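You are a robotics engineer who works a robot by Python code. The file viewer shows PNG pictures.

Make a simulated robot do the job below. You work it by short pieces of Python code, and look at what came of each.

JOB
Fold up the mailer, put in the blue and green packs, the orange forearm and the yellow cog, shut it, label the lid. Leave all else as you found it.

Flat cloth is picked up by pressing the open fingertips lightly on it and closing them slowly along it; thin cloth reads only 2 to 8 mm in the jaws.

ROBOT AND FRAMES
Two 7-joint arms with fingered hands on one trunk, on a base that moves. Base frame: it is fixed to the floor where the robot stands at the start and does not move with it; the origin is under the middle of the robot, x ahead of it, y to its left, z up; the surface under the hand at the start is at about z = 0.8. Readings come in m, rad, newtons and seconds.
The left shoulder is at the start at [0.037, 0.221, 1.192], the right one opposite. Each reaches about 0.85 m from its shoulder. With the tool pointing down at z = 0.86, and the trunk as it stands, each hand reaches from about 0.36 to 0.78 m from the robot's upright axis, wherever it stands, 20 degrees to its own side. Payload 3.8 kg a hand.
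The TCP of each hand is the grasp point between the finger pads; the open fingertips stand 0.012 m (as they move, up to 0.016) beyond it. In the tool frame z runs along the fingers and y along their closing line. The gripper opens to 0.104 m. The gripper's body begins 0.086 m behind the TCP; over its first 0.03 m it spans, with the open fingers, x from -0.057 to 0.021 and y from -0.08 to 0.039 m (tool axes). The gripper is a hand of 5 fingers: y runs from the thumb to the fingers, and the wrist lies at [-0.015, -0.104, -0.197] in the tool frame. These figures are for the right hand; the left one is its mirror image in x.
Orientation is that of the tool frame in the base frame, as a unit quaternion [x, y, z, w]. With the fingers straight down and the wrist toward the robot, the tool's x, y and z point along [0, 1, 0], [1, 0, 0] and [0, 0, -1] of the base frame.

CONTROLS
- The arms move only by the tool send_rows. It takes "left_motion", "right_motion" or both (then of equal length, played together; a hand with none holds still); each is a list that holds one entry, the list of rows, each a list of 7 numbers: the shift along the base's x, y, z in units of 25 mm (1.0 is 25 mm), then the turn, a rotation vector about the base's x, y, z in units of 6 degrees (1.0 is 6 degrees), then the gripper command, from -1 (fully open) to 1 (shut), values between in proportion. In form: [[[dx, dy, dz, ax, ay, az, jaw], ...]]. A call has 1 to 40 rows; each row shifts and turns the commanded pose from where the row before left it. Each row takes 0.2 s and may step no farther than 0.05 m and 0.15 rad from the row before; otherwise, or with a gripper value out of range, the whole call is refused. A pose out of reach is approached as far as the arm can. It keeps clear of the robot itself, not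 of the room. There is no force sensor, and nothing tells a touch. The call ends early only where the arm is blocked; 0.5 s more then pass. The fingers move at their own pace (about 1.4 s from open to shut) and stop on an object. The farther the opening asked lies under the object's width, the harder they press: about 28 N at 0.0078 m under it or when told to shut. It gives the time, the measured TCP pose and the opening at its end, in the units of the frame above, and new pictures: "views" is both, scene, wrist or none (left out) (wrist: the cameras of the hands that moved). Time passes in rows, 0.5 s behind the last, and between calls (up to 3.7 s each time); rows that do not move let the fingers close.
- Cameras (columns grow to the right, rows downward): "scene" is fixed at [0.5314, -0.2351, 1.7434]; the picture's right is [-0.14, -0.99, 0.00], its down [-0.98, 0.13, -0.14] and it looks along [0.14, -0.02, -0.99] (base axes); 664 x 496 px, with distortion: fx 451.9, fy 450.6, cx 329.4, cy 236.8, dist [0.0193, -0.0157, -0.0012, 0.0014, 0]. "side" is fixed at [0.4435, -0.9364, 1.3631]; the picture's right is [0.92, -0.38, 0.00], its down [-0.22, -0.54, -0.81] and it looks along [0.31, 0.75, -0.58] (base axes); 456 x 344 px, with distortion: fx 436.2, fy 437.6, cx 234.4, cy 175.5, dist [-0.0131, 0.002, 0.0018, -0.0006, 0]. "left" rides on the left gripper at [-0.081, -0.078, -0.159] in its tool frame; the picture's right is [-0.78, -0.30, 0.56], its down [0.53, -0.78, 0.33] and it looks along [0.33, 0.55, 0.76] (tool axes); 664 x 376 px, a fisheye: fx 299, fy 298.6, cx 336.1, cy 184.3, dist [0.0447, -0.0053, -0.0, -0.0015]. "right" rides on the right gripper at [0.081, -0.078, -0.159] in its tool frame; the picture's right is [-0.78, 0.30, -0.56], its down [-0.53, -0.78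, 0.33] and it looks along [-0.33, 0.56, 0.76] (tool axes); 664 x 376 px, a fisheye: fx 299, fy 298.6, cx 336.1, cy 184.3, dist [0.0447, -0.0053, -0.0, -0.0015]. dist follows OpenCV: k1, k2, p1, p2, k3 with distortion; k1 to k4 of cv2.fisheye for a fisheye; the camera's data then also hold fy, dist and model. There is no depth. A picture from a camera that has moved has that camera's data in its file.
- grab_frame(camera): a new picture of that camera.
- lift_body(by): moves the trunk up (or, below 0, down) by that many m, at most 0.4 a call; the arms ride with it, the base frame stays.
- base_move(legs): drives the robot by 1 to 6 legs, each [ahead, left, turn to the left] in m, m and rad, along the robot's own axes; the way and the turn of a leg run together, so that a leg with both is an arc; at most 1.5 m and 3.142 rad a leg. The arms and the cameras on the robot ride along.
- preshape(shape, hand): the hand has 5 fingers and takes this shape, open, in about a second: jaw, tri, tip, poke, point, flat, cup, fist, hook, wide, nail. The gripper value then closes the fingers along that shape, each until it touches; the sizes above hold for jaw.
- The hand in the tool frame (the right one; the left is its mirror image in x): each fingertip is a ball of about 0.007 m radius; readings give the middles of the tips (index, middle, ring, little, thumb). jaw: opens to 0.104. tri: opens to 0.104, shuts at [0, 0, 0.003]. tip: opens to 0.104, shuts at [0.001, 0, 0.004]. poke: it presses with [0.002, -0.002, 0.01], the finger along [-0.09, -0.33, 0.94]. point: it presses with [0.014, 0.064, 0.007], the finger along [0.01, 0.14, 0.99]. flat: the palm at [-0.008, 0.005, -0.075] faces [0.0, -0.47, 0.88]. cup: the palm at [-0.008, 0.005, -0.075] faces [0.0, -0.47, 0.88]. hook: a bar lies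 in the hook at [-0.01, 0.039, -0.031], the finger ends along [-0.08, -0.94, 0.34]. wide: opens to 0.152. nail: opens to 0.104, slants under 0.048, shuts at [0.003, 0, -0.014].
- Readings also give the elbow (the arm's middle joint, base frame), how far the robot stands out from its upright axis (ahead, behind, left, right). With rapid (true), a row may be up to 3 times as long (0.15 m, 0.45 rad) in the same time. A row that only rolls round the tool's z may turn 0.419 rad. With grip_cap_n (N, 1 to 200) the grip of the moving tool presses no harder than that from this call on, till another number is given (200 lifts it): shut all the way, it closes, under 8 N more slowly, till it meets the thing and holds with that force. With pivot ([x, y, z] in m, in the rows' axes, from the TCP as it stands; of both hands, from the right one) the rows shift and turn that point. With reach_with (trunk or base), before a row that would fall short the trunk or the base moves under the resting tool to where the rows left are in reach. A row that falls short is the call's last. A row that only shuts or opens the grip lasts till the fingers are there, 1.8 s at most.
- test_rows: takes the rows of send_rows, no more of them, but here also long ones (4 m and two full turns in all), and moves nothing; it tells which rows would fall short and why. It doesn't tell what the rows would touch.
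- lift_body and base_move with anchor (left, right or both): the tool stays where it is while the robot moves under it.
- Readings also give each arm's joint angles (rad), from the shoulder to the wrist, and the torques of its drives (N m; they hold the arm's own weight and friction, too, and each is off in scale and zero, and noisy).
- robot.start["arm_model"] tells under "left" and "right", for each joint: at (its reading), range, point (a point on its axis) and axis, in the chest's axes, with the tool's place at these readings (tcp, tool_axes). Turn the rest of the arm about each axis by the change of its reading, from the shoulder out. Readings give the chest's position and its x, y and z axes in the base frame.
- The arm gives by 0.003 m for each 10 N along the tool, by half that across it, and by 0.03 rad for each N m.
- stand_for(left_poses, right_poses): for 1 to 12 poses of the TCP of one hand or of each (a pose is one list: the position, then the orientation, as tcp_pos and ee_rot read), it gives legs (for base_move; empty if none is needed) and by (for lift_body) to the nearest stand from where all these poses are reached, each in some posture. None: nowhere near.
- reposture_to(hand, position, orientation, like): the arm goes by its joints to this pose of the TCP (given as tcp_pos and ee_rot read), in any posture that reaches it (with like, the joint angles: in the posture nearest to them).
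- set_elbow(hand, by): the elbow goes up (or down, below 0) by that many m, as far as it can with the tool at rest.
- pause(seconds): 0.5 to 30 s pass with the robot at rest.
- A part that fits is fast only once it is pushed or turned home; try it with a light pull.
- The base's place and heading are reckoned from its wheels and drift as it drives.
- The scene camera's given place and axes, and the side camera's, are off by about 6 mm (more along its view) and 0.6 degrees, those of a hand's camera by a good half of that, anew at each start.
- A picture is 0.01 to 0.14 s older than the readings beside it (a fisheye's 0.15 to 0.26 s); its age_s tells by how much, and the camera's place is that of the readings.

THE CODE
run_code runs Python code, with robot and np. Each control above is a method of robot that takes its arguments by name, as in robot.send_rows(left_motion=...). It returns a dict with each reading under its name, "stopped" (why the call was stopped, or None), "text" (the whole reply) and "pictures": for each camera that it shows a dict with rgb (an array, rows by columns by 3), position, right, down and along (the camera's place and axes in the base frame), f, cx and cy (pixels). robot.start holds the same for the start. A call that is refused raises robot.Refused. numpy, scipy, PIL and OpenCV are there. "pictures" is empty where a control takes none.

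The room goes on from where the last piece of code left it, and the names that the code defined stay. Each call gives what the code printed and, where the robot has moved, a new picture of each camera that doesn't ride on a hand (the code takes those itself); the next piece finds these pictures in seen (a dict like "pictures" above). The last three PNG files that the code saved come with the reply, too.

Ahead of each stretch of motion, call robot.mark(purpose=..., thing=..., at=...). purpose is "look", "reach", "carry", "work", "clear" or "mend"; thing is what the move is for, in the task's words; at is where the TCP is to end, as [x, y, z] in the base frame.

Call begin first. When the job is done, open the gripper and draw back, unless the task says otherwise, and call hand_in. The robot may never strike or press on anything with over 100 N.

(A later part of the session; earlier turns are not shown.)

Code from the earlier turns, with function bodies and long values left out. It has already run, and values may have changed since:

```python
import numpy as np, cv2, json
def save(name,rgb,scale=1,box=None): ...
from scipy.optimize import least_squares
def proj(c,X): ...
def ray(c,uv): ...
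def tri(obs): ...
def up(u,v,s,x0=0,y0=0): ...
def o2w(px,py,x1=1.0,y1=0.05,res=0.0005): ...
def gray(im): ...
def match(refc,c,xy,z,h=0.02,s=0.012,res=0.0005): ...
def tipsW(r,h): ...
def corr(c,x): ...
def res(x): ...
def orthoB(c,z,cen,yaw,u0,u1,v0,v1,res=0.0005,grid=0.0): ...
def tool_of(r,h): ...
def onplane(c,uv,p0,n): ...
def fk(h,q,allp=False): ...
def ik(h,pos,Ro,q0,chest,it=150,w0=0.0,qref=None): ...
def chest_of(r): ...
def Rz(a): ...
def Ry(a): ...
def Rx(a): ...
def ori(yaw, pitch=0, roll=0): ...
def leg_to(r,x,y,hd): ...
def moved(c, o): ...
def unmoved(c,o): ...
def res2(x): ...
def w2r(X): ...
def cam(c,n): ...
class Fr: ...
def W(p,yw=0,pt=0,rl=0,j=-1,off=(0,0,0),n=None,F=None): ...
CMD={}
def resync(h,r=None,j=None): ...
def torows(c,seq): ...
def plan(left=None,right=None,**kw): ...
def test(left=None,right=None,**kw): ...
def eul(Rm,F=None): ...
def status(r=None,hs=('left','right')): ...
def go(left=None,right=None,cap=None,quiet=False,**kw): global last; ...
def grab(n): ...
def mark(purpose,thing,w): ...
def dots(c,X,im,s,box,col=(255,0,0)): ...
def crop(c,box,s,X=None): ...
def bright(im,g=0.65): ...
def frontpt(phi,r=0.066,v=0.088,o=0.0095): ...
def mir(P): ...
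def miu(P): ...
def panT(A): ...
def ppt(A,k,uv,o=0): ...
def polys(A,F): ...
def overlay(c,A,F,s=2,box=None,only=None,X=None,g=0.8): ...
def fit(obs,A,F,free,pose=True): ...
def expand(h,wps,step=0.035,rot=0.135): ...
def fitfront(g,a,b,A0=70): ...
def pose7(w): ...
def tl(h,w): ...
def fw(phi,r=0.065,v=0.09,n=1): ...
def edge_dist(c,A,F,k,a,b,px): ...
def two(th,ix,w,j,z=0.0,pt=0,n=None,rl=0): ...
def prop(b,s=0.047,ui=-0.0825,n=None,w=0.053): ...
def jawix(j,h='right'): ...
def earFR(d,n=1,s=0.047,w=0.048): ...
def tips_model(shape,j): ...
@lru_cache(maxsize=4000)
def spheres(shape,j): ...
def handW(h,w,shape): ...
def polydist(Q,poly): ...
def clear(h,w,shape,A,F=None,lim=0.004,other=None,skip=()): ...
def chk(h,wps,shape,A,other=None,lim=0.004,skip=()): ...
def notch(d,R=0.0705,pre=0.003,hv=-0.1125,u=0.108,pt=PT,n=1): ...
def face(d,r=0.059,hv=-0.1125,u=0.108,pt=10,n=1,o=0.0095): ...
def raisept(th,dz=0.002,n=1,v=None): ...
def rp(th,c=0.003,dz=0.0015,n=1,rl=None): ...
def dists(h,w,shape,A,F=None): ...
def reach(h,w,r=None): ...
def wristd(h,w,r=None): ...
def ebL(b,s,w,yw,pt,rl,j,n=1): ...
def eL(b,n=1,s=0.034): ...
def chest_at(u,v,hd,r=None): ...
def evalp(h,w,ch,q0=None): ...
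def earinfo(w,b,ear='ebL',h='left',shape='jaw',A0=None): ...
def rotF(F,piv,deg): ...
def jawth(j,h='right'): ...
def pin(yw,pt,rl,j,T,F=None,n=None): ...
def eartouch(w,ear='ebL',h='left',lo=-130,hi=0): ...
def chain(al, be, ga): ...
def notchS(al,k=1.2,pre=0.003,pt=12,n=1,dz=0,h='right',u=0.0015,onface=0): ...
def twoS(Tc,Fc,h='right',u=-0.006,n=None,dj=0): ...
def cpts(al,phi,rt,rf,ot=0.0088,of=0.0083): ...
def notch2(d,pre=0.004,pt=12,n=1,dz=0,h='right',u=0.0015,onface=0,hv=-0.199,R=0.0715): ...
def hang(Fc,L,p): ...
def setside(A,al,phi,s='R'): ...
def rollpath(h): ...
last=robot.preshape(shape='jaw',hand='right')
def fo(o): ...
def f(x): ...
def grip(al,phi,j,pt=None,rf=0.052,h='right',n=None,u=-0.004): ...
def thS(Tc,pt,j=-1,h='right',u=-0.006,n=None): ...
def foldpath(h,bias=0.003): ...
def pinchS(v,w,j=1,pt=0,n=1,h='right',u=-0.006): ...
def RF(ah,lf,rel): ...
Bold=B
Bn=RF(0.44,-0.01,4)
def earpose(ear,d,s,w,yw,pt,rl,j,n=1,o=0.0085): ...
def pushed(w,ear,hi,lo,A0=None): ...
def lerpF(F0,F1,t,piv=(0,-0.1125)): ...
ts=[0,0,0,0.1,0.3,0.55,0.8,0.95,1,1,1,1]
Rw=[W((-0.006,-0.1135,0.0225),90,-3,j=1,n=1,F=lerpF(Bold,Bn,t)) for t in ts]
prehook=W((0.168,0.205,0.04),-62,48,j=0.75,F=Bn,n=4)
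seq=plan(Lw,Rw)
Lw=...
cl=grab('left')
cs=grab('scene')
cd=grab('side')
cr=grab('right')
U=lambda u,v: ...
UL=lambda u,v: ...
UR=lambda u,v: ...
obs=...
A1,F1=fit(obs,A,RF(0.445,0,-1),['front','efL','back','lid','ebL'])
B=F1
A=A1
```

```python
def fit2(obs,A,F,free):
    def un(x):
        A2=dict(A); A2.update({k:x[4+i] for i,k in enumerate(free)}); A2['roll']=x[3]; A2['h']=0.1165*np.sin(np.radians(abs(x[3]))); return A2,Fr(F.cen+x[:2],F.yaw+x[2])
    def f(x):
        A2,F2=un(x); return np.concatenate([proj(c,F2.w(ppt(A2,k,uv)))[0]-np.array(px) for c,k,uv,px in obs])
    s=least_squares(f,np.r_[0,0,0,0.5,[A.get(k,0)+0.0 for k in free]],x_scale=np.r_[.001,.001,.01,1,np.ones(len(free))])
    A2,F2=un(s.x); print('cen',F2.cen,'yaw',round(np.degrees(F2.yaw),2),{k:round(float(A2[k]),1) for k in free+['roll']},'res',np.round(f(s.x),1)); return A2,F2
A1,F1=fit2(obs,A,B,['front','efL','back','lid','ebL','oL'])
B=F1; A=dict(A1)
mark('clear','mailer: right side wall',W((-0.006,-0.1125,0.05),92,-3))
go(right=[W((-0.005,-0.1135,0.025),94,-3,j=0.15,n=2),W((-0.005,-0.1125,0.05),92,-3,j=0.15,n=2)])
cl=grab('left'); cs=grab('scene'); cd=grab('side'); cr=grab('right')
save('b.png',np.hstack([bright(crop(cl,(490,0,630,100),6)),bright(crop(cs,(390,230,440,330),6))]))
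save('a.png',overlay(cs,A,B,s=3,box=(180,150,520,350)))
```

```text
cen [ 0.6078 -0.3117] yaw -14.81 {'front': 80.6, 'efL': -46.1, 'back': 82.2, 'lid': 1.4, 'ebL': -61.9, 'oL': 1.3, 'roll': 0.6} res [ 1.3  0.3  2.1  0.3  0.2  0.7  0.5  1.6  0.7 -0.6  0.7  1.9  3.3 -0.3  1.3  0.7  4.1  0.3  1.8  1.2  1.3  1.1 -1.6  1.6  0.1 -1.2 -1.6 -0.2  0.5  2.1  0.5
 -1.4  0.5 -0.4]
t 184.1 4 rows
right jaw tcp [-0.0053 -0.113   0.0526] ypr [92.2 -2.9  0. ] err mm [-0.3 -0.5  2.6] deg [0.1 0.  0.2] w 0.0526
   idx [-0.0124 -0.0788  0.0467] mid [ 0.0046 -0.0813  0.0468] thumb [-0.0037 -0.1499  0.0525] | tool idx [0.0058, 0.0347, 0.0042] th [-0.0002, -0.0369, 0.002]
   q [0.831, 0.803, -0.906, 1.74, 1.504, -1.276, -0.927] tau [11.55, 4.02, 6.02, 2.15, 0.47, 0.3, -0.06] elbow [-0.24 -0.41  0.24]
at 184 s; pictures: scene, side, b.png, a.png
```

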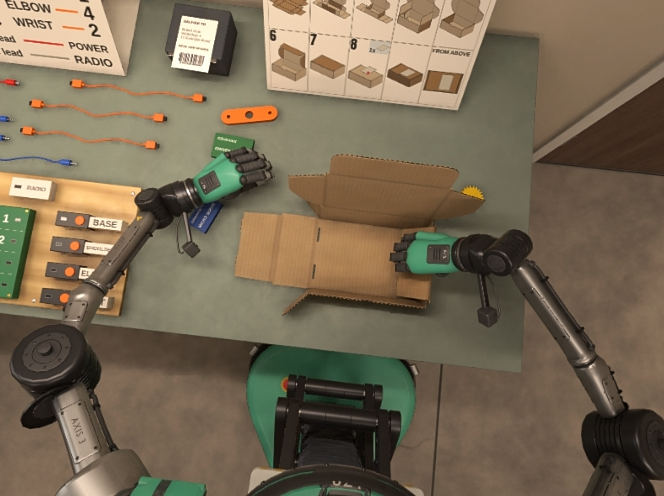

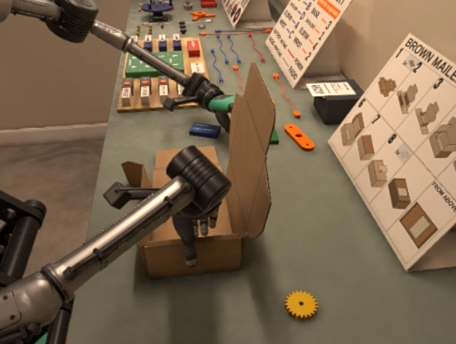

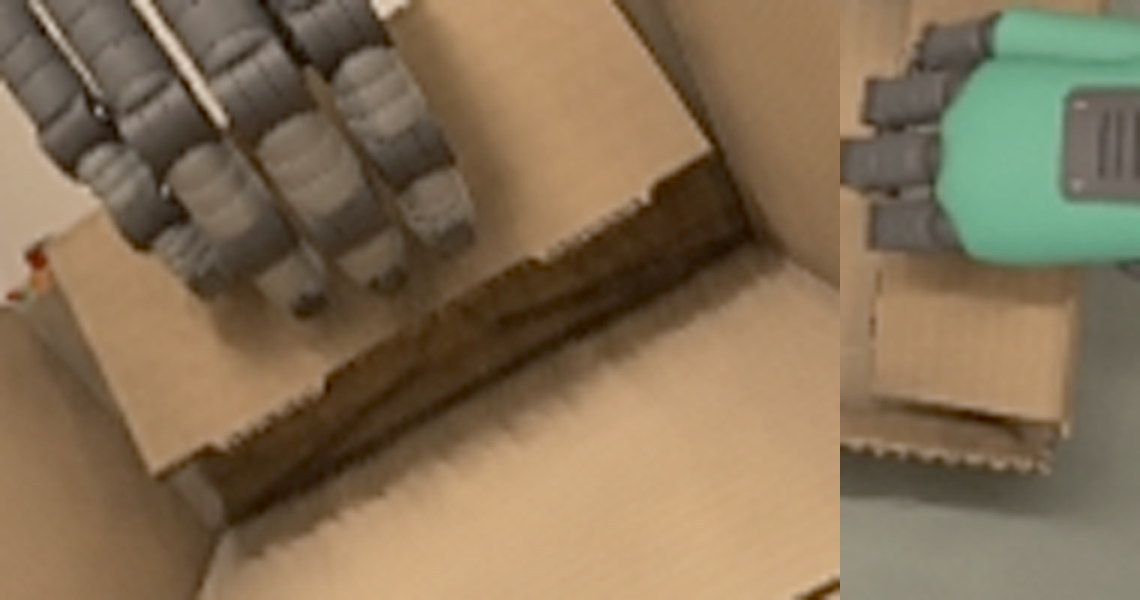

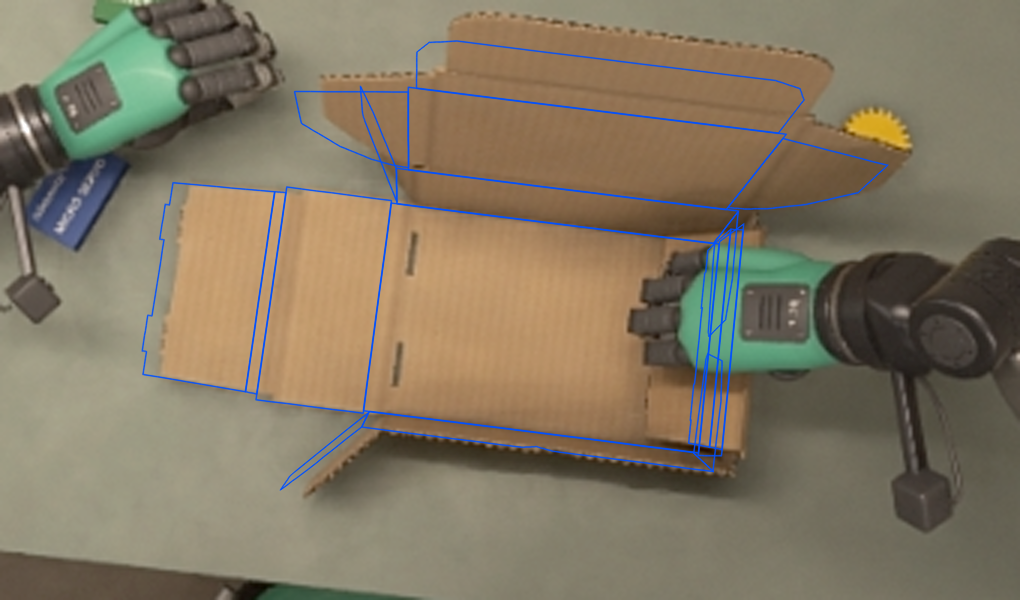

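```python
cl=grab('left'); cs=grab('scene'); cd=grab('side'); cr=grab('right')
U=lambda u,v:up(u,v,3,180,150)
obs=[(cs,'base',(0.039,0.109),U(412,253)),(cs,'base',(-0.039,0.109),U(397,364)),(cs,'iL',(0.068,0.2705),U(187,186)),(cs,'iL',(-0.068,0.2705),U(161,377)),
(cs,'efL',(-0.131,0.182),U(305,494)),(cs,'front',(-0.149,0.1125),U(381,433)),(cs,'front',(-0.149,-0.1125),U(735,474)),(cs,'dL',(0.2645,0.17),U(321,77)),(cs,'tuck',(0.357,0.094),U(452,21)),
(cs,'oR',(-0.0755,-0.191),U(745,452)),(cs,'iR',(-0.068,-0.2705),U(646,438))]
A=setside(A,85,230); A.update(roll=0,h=0,oL=0,lid=0)
def f(x):
    A2=setside(dict(A,front=x[3],back=x[4],efL=x[7]),x[5],x[6]); F2=Fr(B.cen+x[:2],B.yaw+x[2])
    return np.concatenate([proj(c,F2.w(ppt(A2,k,uv)))[0]-np.array(px) for c,k,uv,px in obs])
s=least_squares(f,[0,0,0,80,80,85,230,-48],x_scale=[.001,.001,.01,1,1,1,1,1]); x=s.x; print(x,f(x).round(1))
B=Fr(B.cen+x[:2],B.yaw+x[2]); A=setside(dict(A,front=x[3],back=x[4],efL=x[7]),x[5],x[6]); status()
save('c.png',np.vstack([overlay(cl,A,B,s=1),overlay(cr,A,B,s=1)]),1.5)
Al=setside(dict(A,front=88,back=88),90,270)
for pt in (0,10,20,30,40):
    for w0 in (0.014,0.022,0.03):
        w_=W((0,-0.1125,w0),90,pt,j=0.8,off=(0,0,0.004)); nm,D=dists('right',w_,'jaw',Al); o=np.argsort(D['sR'])[:3]
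        print(pt,w0,[(str(nm[i]),round(D['sR'][i]*1000)) for i in o],'base',round(D['base'].min()*1000),'table',round(D['table'].min()*1000),'iR',str(nm[D['iR'].argmin()]),round(D['iR'].min()*1000))
```

```text
[ -0.0021  -0.013    0.0039  78.8966  80.4245  88.3751 227.6031 -48.0982] [ 0.5  0.2  0.9 -0.3  1.8  0.1  0.9 -0.1 -0.6  0.6 -0.  -0.6 -0.7  0.1 -1.8  0.8 -0.2 -0.7 -0.2  1.2  0.2 -1.3]
left jaw tcp [0.141  0.2298 0.0403] ypr [-58.   48.3   0. ] err mm [0.7 1.8 0.3] deg [-0.2 -0.2 -0.2] w 0.0131
   idx [0.1412 0.2174 0.0474] mid [0.1565 0.2252 0.0474] thumb [0.1373 0.2359 0.0284] | tool idx [-0.0064, 0.0124, 0.0032] th [0.0001, -0.0136, 0.0026]
   q [1.107, 0.852, -1.614, 1.011, 0.319, 0.918, 0.878] tau [14.49, 4.72, 5.77, -0.53, 0.59, 0.56, 0.14] elbow [-0.23  0.44  0.28]
right jaw tcp [-0.007  -0.0998  0.0526] ypr [92.  -2.9  0. ] err mm [-0.3 -0.5  2.6] deg [0.1 0.  0.2] w 0.0526
   idx [-0.014  -0.0656  0.0467] mid [ 0.003  -0.0682  0.0468] thumb [-0.0055 -0.1368  0.0525] | tool idx [0.0058, 0.0347, 0.0042] th [-0.0002, -0.0369, 0.002]
   q [0.831, 0.803, -0.906, 1.74, 1.504, -1.276, -0.927] tau [11.55, 4.02, 6.02, 2.15, 0.47, 0.3, -0.06] elbow [-0.24 -0.39  0.24]
0 0.014 [('litP', 5), ('litP', 7), ('litM', 7)] base 5 table 7 iR idxT 0
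0 0.022 [('litP', 5), ('litM', 5), ('litM', 7)] base 13 table 15 iR idxT 0
0 0.03 [('litM', 4), ('litM', 6), ('litM', 6)] base 21 table 23 iR idxT 0
10 0.014 [('litP', -5), ('litP', -1), ('litM', -1)] base 6 table 5 iR litP -5
10 0.022 [('litP', -5), ('litM', -5), ('litM', -1)] base 12 table 13 iR litP -5
10 0.03 [('litM', -4), ('litM', -1), ('litM', 0)] base 20 table 21 iR litM -4
20 0.014 [('idxP', -8), ('litP', -8), ('litP', -4)] base 4 table 3 iR litM -9
20 0.022 [('litP', -8), ('litM', -8), ('idxP', -6)] base 10 table 11 iR litM -9
20 0.03 [('litM', -7), ('litM', -5), ('idxM', -3)] base 18 table 19 iR litM -9
30 0.014 [('idxP', -10), ('ringP', -9), ('midP', -7)] base 1 table 0 iR ringP -10
30 0.022 [('idxP', -10), ('midP', -4), ('litP', -4)] base 8 table 8 iR idxP -9
30 0.03 [('idxM', -10), ('idxP', -10), ('litM', -6)] base 15 table 16 iR idxP -9
40 0.014 [('ringP', -8), ('midP', -6), ('midP', -6)] base -1 table -2 iR ringM -10
40 0.022 [('ringM', -9), ('ringP', -9), ('midP', -7)] base 6 table 6 iR ringM -10
40 0.03 [('idxM', -9), ('idxP', -9), ('ringM', -8)] base 13 table 14 iR ringM -10
at 184 s; pictures: c.png
```

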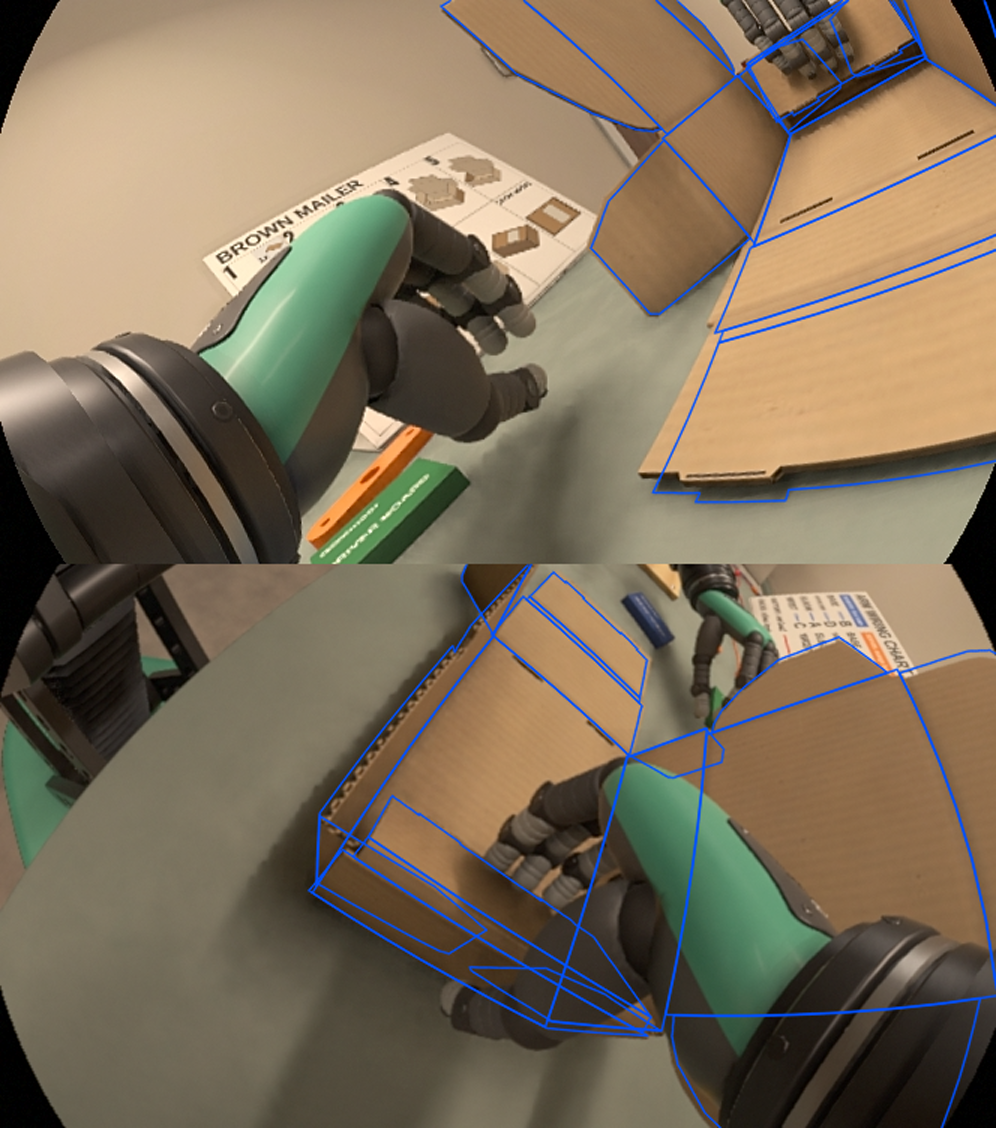

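```python
def pz(v,w,j,pt,n=1,h='right',u=-0.004):
    s=1 if h=='right' else -1
    return W((u,s*v,w),90*s,pt,j=j,off=(0,0,0.004),n=n)
wp=[pz(-0.098,0.045,0.3,5),pz(-0.101,0.042,0.45,12),pz(-0.105,0.039,0.6,18),pz(-0.109,0.037,0.75,20),pz(-0.111,0.036,1,20),pz(-0.111,0.036,1,20,n=3)]
mark('mend','mailer: right inner wall tabs',wp[-1])
go(right=wp,cap=20)
cl=grab('left'); cs=grab('scene'); cd=grab('side'); cr=grab('right')
A=setside(A,90,270)
save('b.png',np.hstack([bright(crop(cl,(480,0,630,100),6)),bright(crop(cs,(390,230,450,330),6))]))
save('a.png',overlay(cs,A,B,s=3,box=(180,140,520,340)))
save('c.png',np.hstack([bright(crop(cr,(190,130,430,340),3.4)),bright(crop(cd,(140,200,260,290),8))[:714]]))
```

```text
t 186.4 8 rows
right jaw tcp [-0.003  -0.1122  0.0442] ypr [89.8 20.1  0.1] err mm [1.  0.1 4.4] deg [ 0.1  0.1 -0.2] w 0.0339
   idx [-0.0087 -0.0874  0.0489] mid [ 0.0081 -0.0872  0.0488] thumb [-0.0029 -0.1311  0.0347] | tool idx [0.0058, 0.0249, 0.0041] th [-0.0002, -0.021, 0.0024]
   q [0.595, 0.845, -0.696, 1.602, 1.902, -1.159, -1.328] tau [8.99, 9.29, 4.22, 1.76, -0.11, -0.02, -0.06] elbow [-0.29 -0.41  0.22]
at 186 s; pictures: scene, side, b.png, a.png, c.png
```

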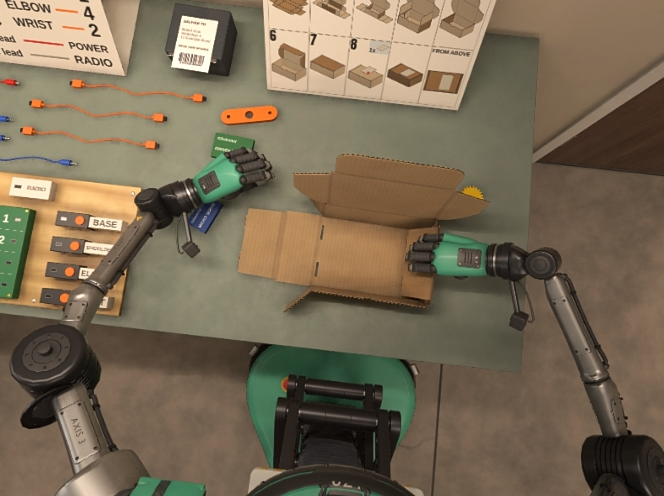

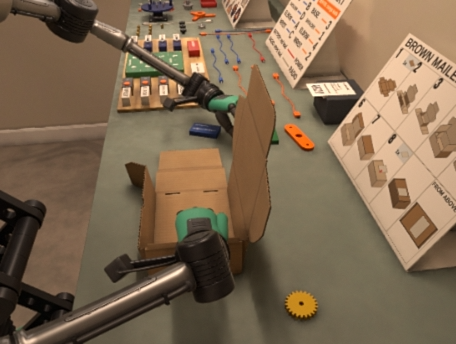

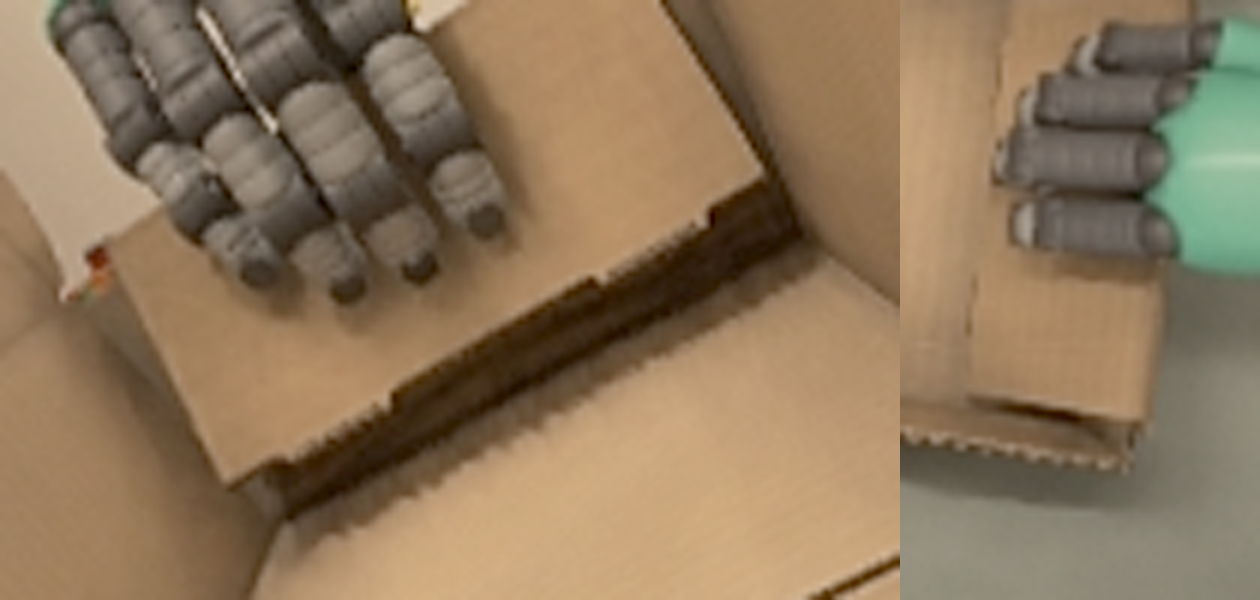

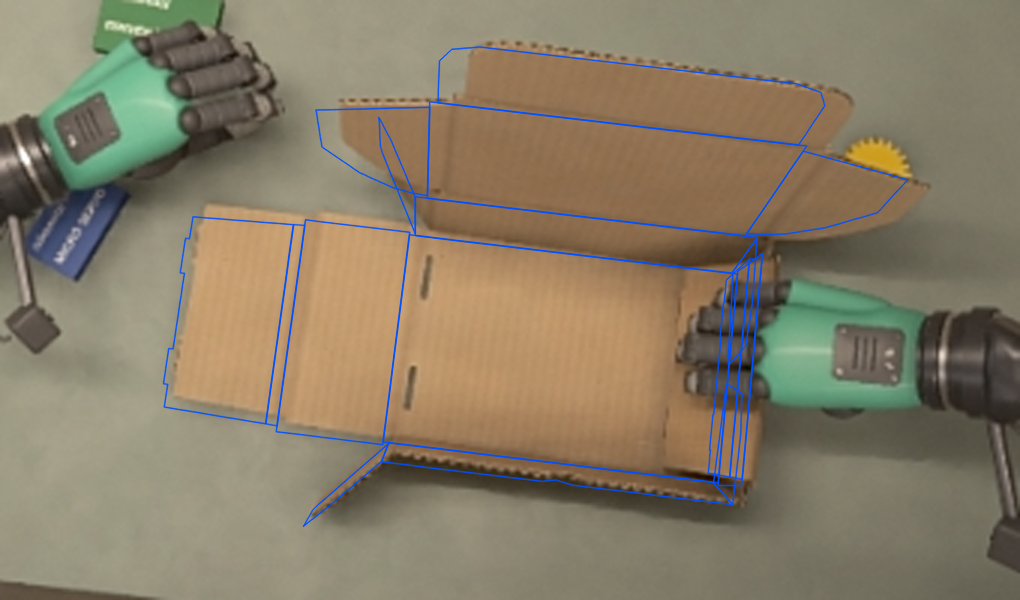

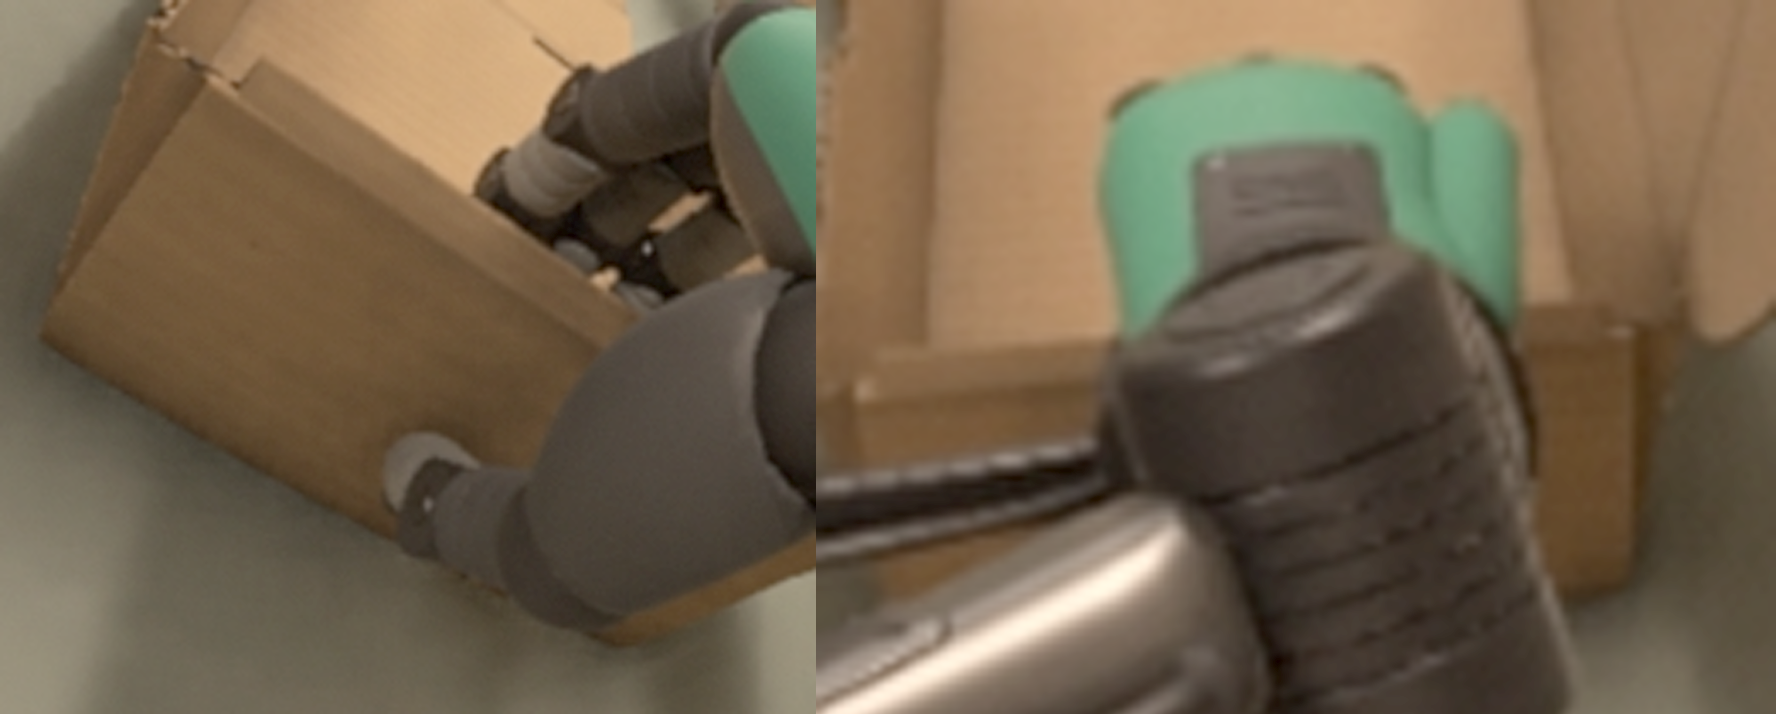

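```python
cl=grab('left'); cs=grab('scene'); cd=grab('side'); cr=grab('right')
save('b.png',np.hstack([bright(crop(cl,(480,0,630,100),6)),bright(crop(cs,(390,230,450,330),6))]))
save('a.png',overlay(cs,A,B,s=3,box=(180,140,520,340)))
g=robot.grab_frame(camera='right'); print(g.keys(), g['text'][:300])
```

```text
dict_keys(['stopped', 'text', 'taken', 'pictures']) taken
at 186 s; pictures: b.png, a.png
```

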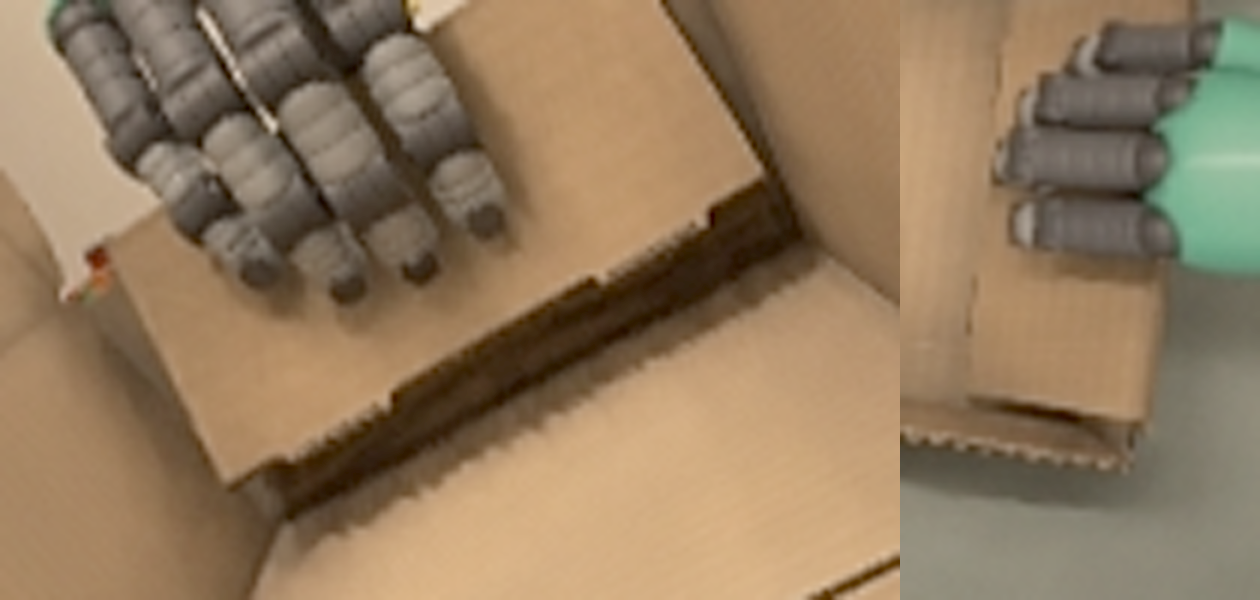

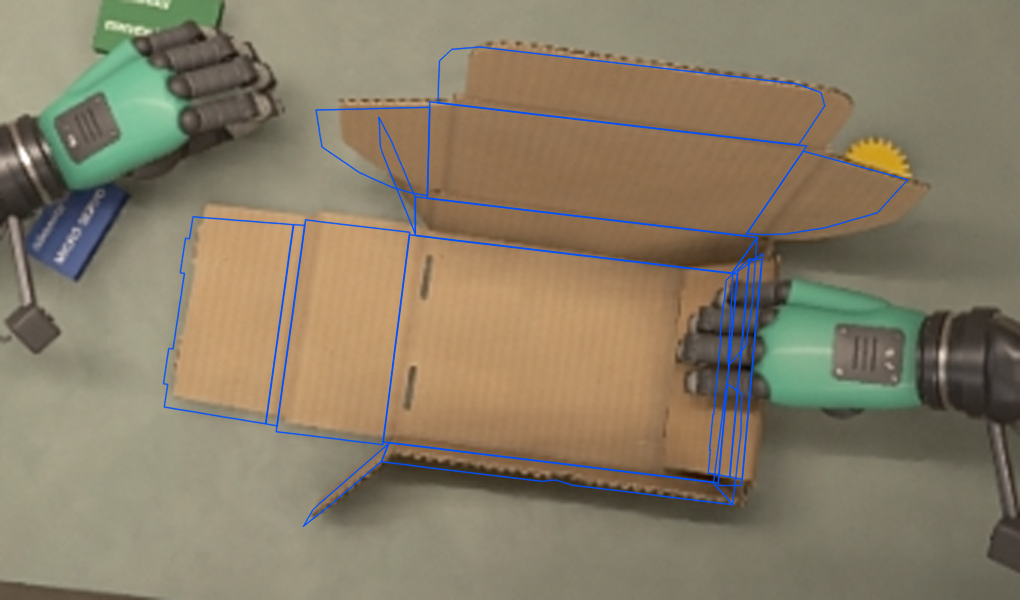

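```python
wp=[pz(-0.111,0.035,0.38,18),pz(-0.112,0.032,0.48,16),pz(-0.113,0.029,0.58,14),pz(-0.1145,0.027,0.68,13),pz(-0.116,0.026,0.78,13),pz(-0.117,0.025,0.88,13),pz(-0.117,0.025,1,13)]
go(right=wp,cap=200)
cl=grab('left'); cs=grab('scene'); cd=grab('side'); cr=grab('right')
save('b.png',np.hstack([bright(crop(cl,(480,0,630,100),6)),bright(crop(cs,(390,230,450,330),6))]))
save('a.png',overlay(cs,A,B,s=3,box=(180,140,520,340)))
save('c.png',np.hstack([bright(crop(cr,(190,130,430,340),3.4)),bright(crop(cd,(140,200,260,290),8))[:714]]))
```

```text
t 188.1 7 rows
right jaw tcp [-0.0032 -0.1143  0.0422] ypr [89.9 14.8 -0.5] err mm [ 0.8  3.6 13.3] deg [ 1.8 -0.5 -0.1] w 0.03
   idx [-0.009  -0.0891  0.0445] mid [ 0.0077 -0.0887  0.0458] thumb [-0.0045 -0.1324  0.0356] | tool idx [0.0058, 0.0249, 0.0041] th [0.0013, -0.0192, 0.0018]
   q [0.653, 0.864, -0.757, 1.639, 1.822, -1.147, -1.25] tau [2.92, 13.04, -0.84, -2.44, -3.73, -0.66, -0.22] elbow [-0.28 -0.41  0.23]
at 188 s; pictures: scene, side, b.png, a.png, c.png
```

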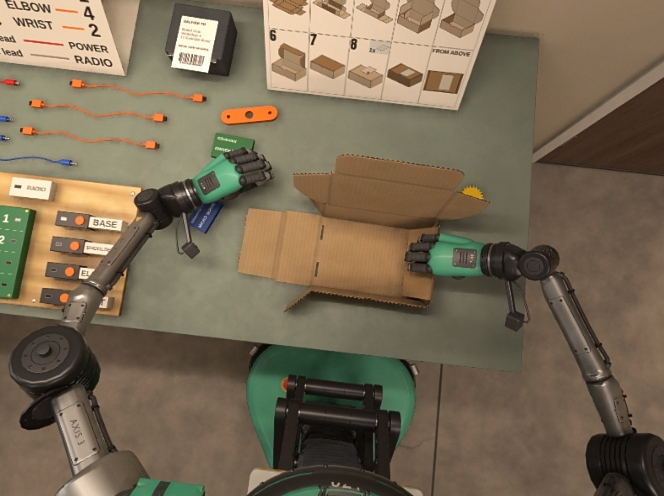

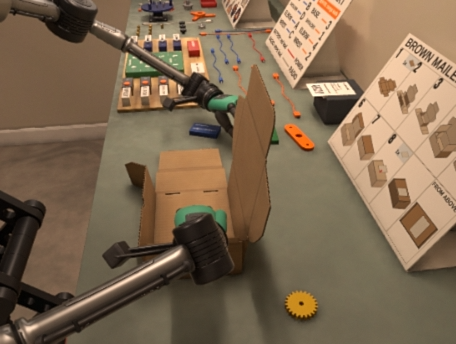

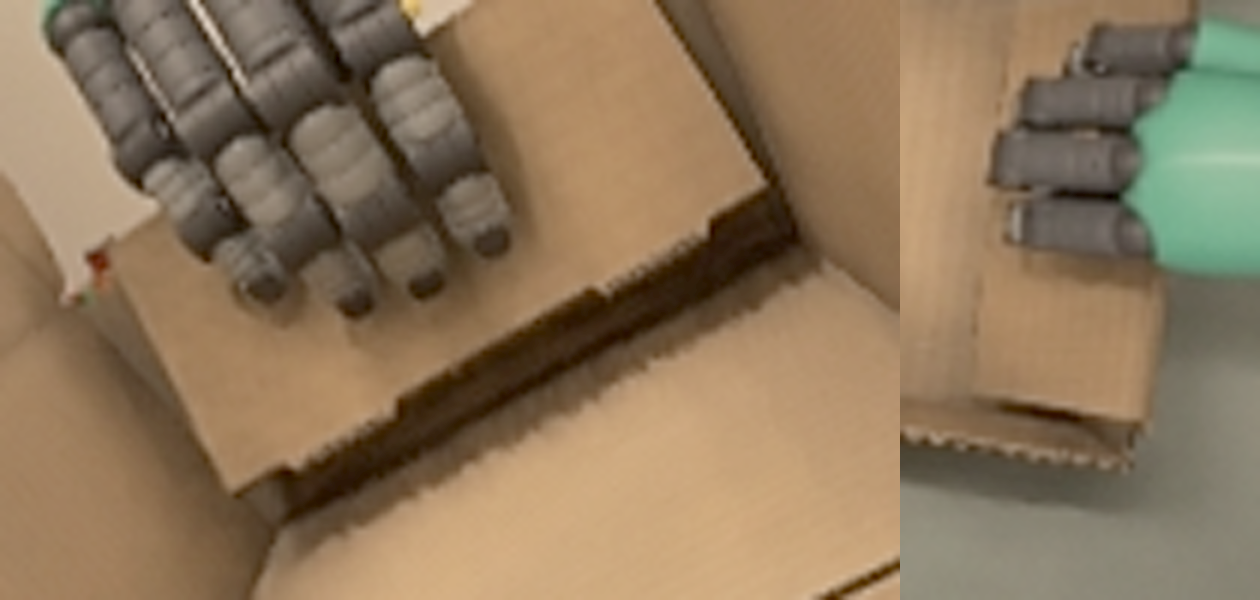

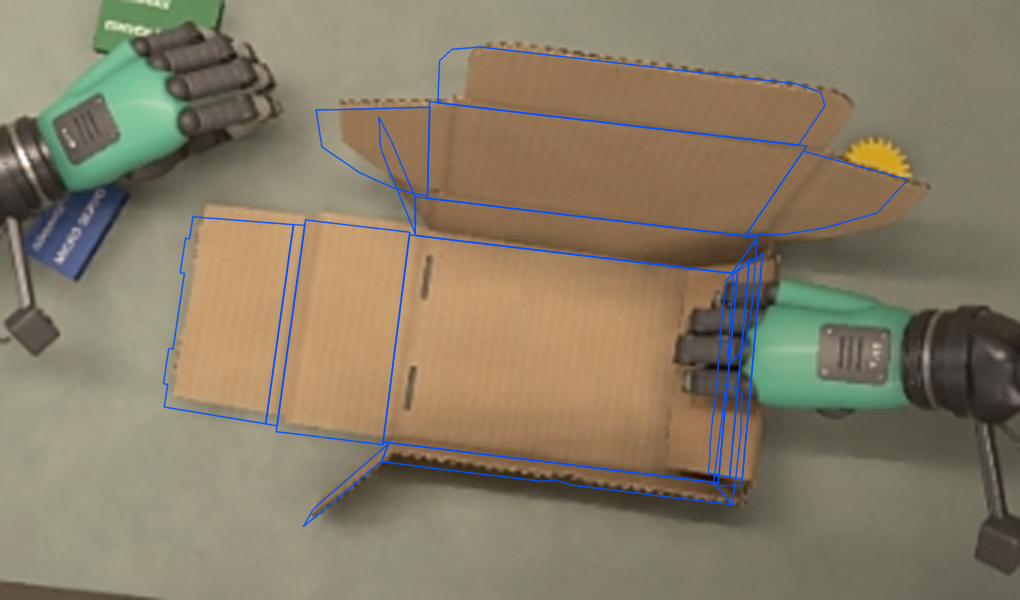

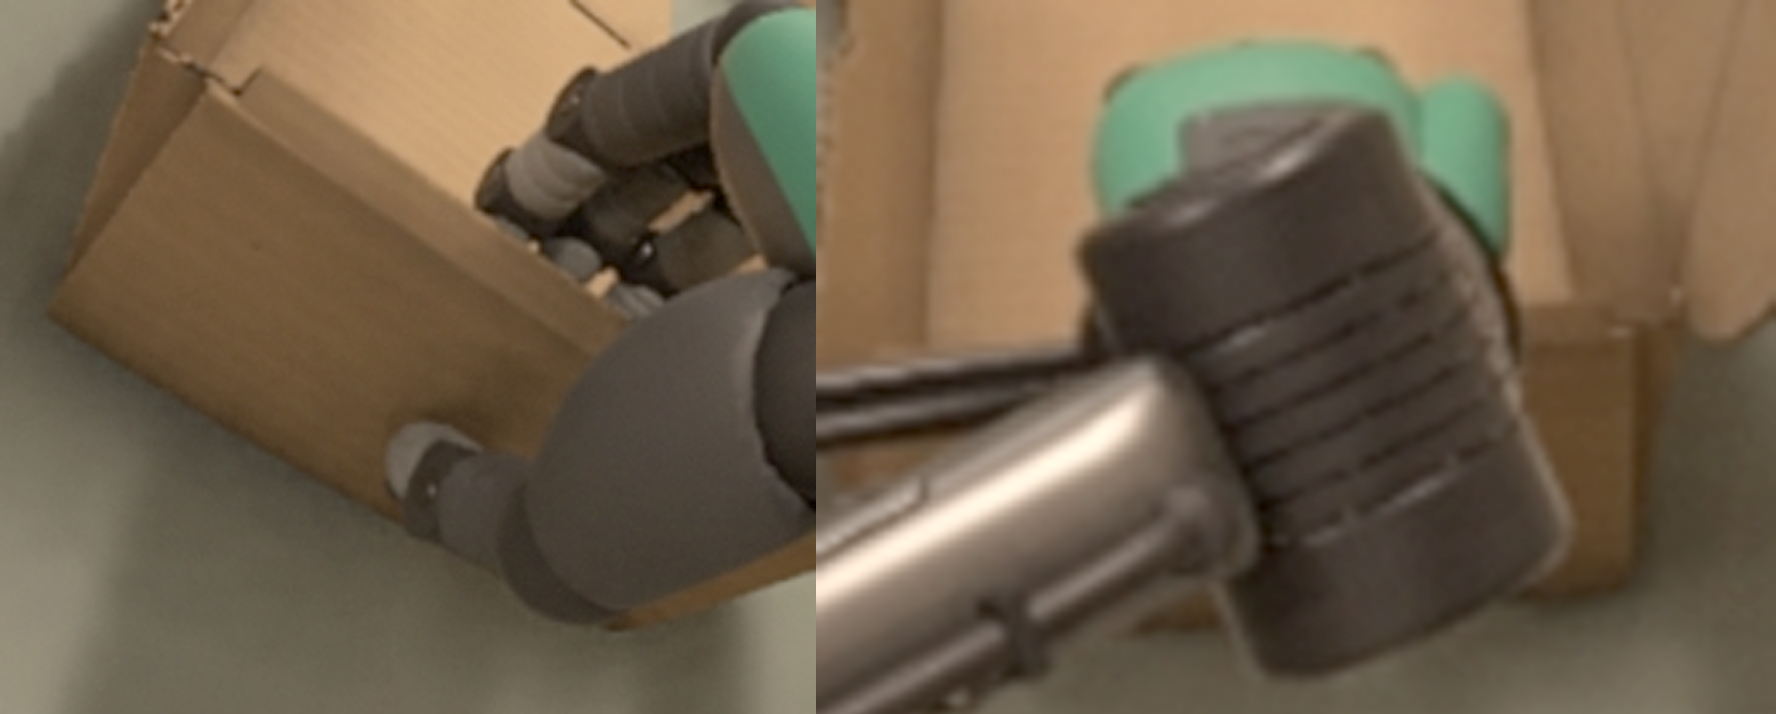

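```python
nm_,_,_=handW('left',CMD['left'],'jaw'); print(sorted(set(nm_)))
Al=setside(dict(A,front=83,back=83),90,270)
Rp=W((-0.001,-0.1125,0.024),90,0,j=0.8)
n2,X2,r2=handW('right',Rp,'jaw'); x0,y0,h0=last['robot x, y, heading']; ah=lambda X:(X[...,0]-x0)*np.cos(h0)+(X[...,1]-y0)*np.sin(h0)
res=[]
for tip in ('idx','th'):
  for yw in range(-130,1,15):
    for pt in range(-30,61,15):
      for rl in range(-30,46,15):
        for j in (0.9,0.2,-0.6):
            off=jawix(j,'left') if tip=='idx' else jawth(j)
            w_=W((-0.056,-0.111,0.0855),yw,pt,rl,j=j,off=off)
            nm,X,r=handW('left',w_,'jaw'); d=(np.linalg.norm(X[:,None]-X2,axis=2)-r[:,None]-r2).min()
            if d<0.012: continue
            Xb=B.b(X); nm=np.array(nm); oth=~np.char.startswith(nm,tip)
            _,D=dists('left',w_,'jaw',Al); c=min(v[oth].min() for v in D.values())
            a=(ah(X)-r).min()
            if c<0.002 or a<0.22: continue
            tilt=np.degrees(np.arccos(-w_['R'][2,2]))
            res.append((tilt,tip,yw,pt,rl,j,round(d*1000),round(c*1000),round(a,3)))
res.sort()
for r_ in res[:30]:
    w_=W((-0.056,-0.111,0.0855),*r_[2:5],j=r_[5],off=jawix(r_[5],'left') if r_[1]=='idx' else jawth(r_[5]))
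    e,m,i,q,el=evalp('left',w_,chest_of(last)); print(round(r_[0]),r_[1:],f'{e*1000:.0f}/{m:.2f} q{i+1}')
```

```text
['cam', 'idxM', 'idxP', 'idxT', 'litM', 'litP', 'litT', 'midM', 'midP', 'midT', 'palm', 'ringM', 'ringP', 'ringT', 'stalk', 'thB', 'thP', 'thT', 'wrist']
21 ('th', -130, 15, 15, 0.2, 13, 35, np.float64(0.331)) 0/0.66 q2
33 ('th', -130, 15, 30, 0.2, 17, 33, np.float64(0.314)) 0/0.68 q3
33 ('th', -130, 15, 30, 0.9, 16, 3, np.float64(0.327)) 0/0.72 q3
33 ('th', -115, 15, 30, 0.2, 16, 37, np.float64(0.276)) 0/0.43 q3
33 ('th', -115, 30, 15, 0.2, 13, 42, np.float64(0.324)) 0/0.79 q2
41 ('th', -130, 30, 30, 0.2, 12, 35, np.float64(0.329)) 0/0.78 q2
41 ('th', -115, 30, 30, 0.2, 19, 39, np.float64(0.305)) 0/0.78 q3
41 ('th', -100, 30, 30, 0.2, 16, 42, np.float64(0.261)) 0/0.64 q3
45 ('th', -130, 0, 45, -0.6, 17, 72, np.float64(0.254)) 0/0.39 q3
45 ('th', -130, 0, 45, 0.2, 24, 32, np.float64(0.267)) 0/0.37 q3
45 ('th', -115, 0, 45, 0.2, 13, 37, np.float64(0.229)) 0/0.53 q4
45 ('th', -115, 0, 45, 0.9, 17, 4, np.float64(0.237)) 0/0.51 q4
47 ('th', -130, -15, 45, -0.6, 16, 56, np.float64(0.222)) 0/0.57 q4
47 ('th', -130, -15, 45, 0.2, 17, 33, np.float64(0.232)) 0/0.54 q4
47 ('th', -130, 15, 45, -0.6, 20, 52, np.float64(0.285)) 0/0.61 q3
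47 ('th', -130, 15, 45, 0.2, 20, 31, np.float64(0.301)) 0/0.66 q3
47 ('th', -115, 15, 45, 0.2, 24, 36, np.float64(0.26)) 0/0.52 q3
47 ('th', -115, 15, 45, 0.9, 17, 4, np.float64(0.271)) 0/0.52 q3
47 ('th', -100, 15, 45, 0.2, 17, 40, np.float64(0.222)) 0/0.51 q4
52 ('idx', -130, -30, 45, -0.6, 13, 14, np.float64(0.229)) 0/0.41 q4
52 ('th', -130, 30, 45, -0.6, 21, 16, np.float64(0.296)) 0/0.87 q2
52 ('th', -130, 30, 45, 0.2, 16, 6, np.float64(0.314)) 0/0.87 q2
52 ('th', -130, 30, 45, 0.9, 14, 4, np.float64(0.329)) 0/0.86 q2
52 ('th', -130, 45, 30, -0.6, 13, 19, np.float64(0.313)) 0/0.72 q2
52 ('th', -115, 30, 45, 0.2, 21, 30, np.float64(0.295)) 0/0.74 q4
52 ('th', -115, 30, 45, 0.9, 16, 5, np.float64(0.307)) 0/0.79 q4
52 ('th', -115, 45, 30, 0.2, 15, 10, np.float64(0.334)) 0/0.85 q2
52 ('th', -100, 30, 45, 0.2, 24, 39, np.float64(0.25)) 0/0.60 q4
52 ('th', -100, 30, 45, 0.9, 12, 8, np.float64(0.259)) 0/0.61 q4
52 ('th', -100, 45, 30, 0.2, 19, 40, np.float64(0.285)) 0/0.81 q4
at 188 s; pictures: none, as the robot has not moved
```

```python
B=Fr(B.w((0.001,-0.006,0))[:2],B.yaw)
wp=[pz(-0.104,0.041,0.25,9),pz(-0.102,0.038,0.25,2,u=-0.002),pz(-0.103,0.031,0.32,1,u=0.001),pz(-0.105,0.025,0.45,0,u=0.003),pz(-0.108,0.021,0.58,0,u=0.004),pz(-0.110,0.019,0.70,0,u=0.004),pz(-0.112,0.018,0.82,0,u=0.004),pz(-0.1125,0.017,1,0,u=0.004),pz(-0.1125,0.017,1,0,u=0.004,n=2)]
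go(right=wp)
cl=grab('left'); cs=grab('scene'); cd=grab('side'); cr=grab('right')
save('b.png',np.hstack([bright(crop(cl,(480,0,630,100),6)),bright(crop(cs,(390,230,450,330),6))]))
save('a.png',overlay(cs,A,B,s=3,box=(180,140,520,340)))
save('c.png',np.hstack([bright(crop(cr,(190,110,430,320),3.4)),bright(crop(cd,(140,200,260,290),8))[:714]]))
```

```text
t 190.1 10 rows
right jaw tcp [-0.0006 -0.1066  0.0384] ypr [90.6  1.8 -0.4] err mm [-4.6  5.9 17.4] deg [ 1.8 -0.4  0.6] w 0.0348
   idx [-0.007  -0.0786  0.0354] mid [ 0.0099 -0.0775  0.0365] thumb [-0.0021 -0.1253  0.0357] | tool idx [0.0061, 0.028, 0.0038] th [0.0017, -0.0188, 0.0021]
   q [0.78, 0.822, -0.871, 1.667, 1.588, -1.213, -1.045] tau [2.77, 12.07, -0.92, -4.51, -5.11, 0.45, -0.48] elbow [-0.26 -0.39  0.24]
at 190 s; pictures: scene, side, b.png, a.png, c.png
```

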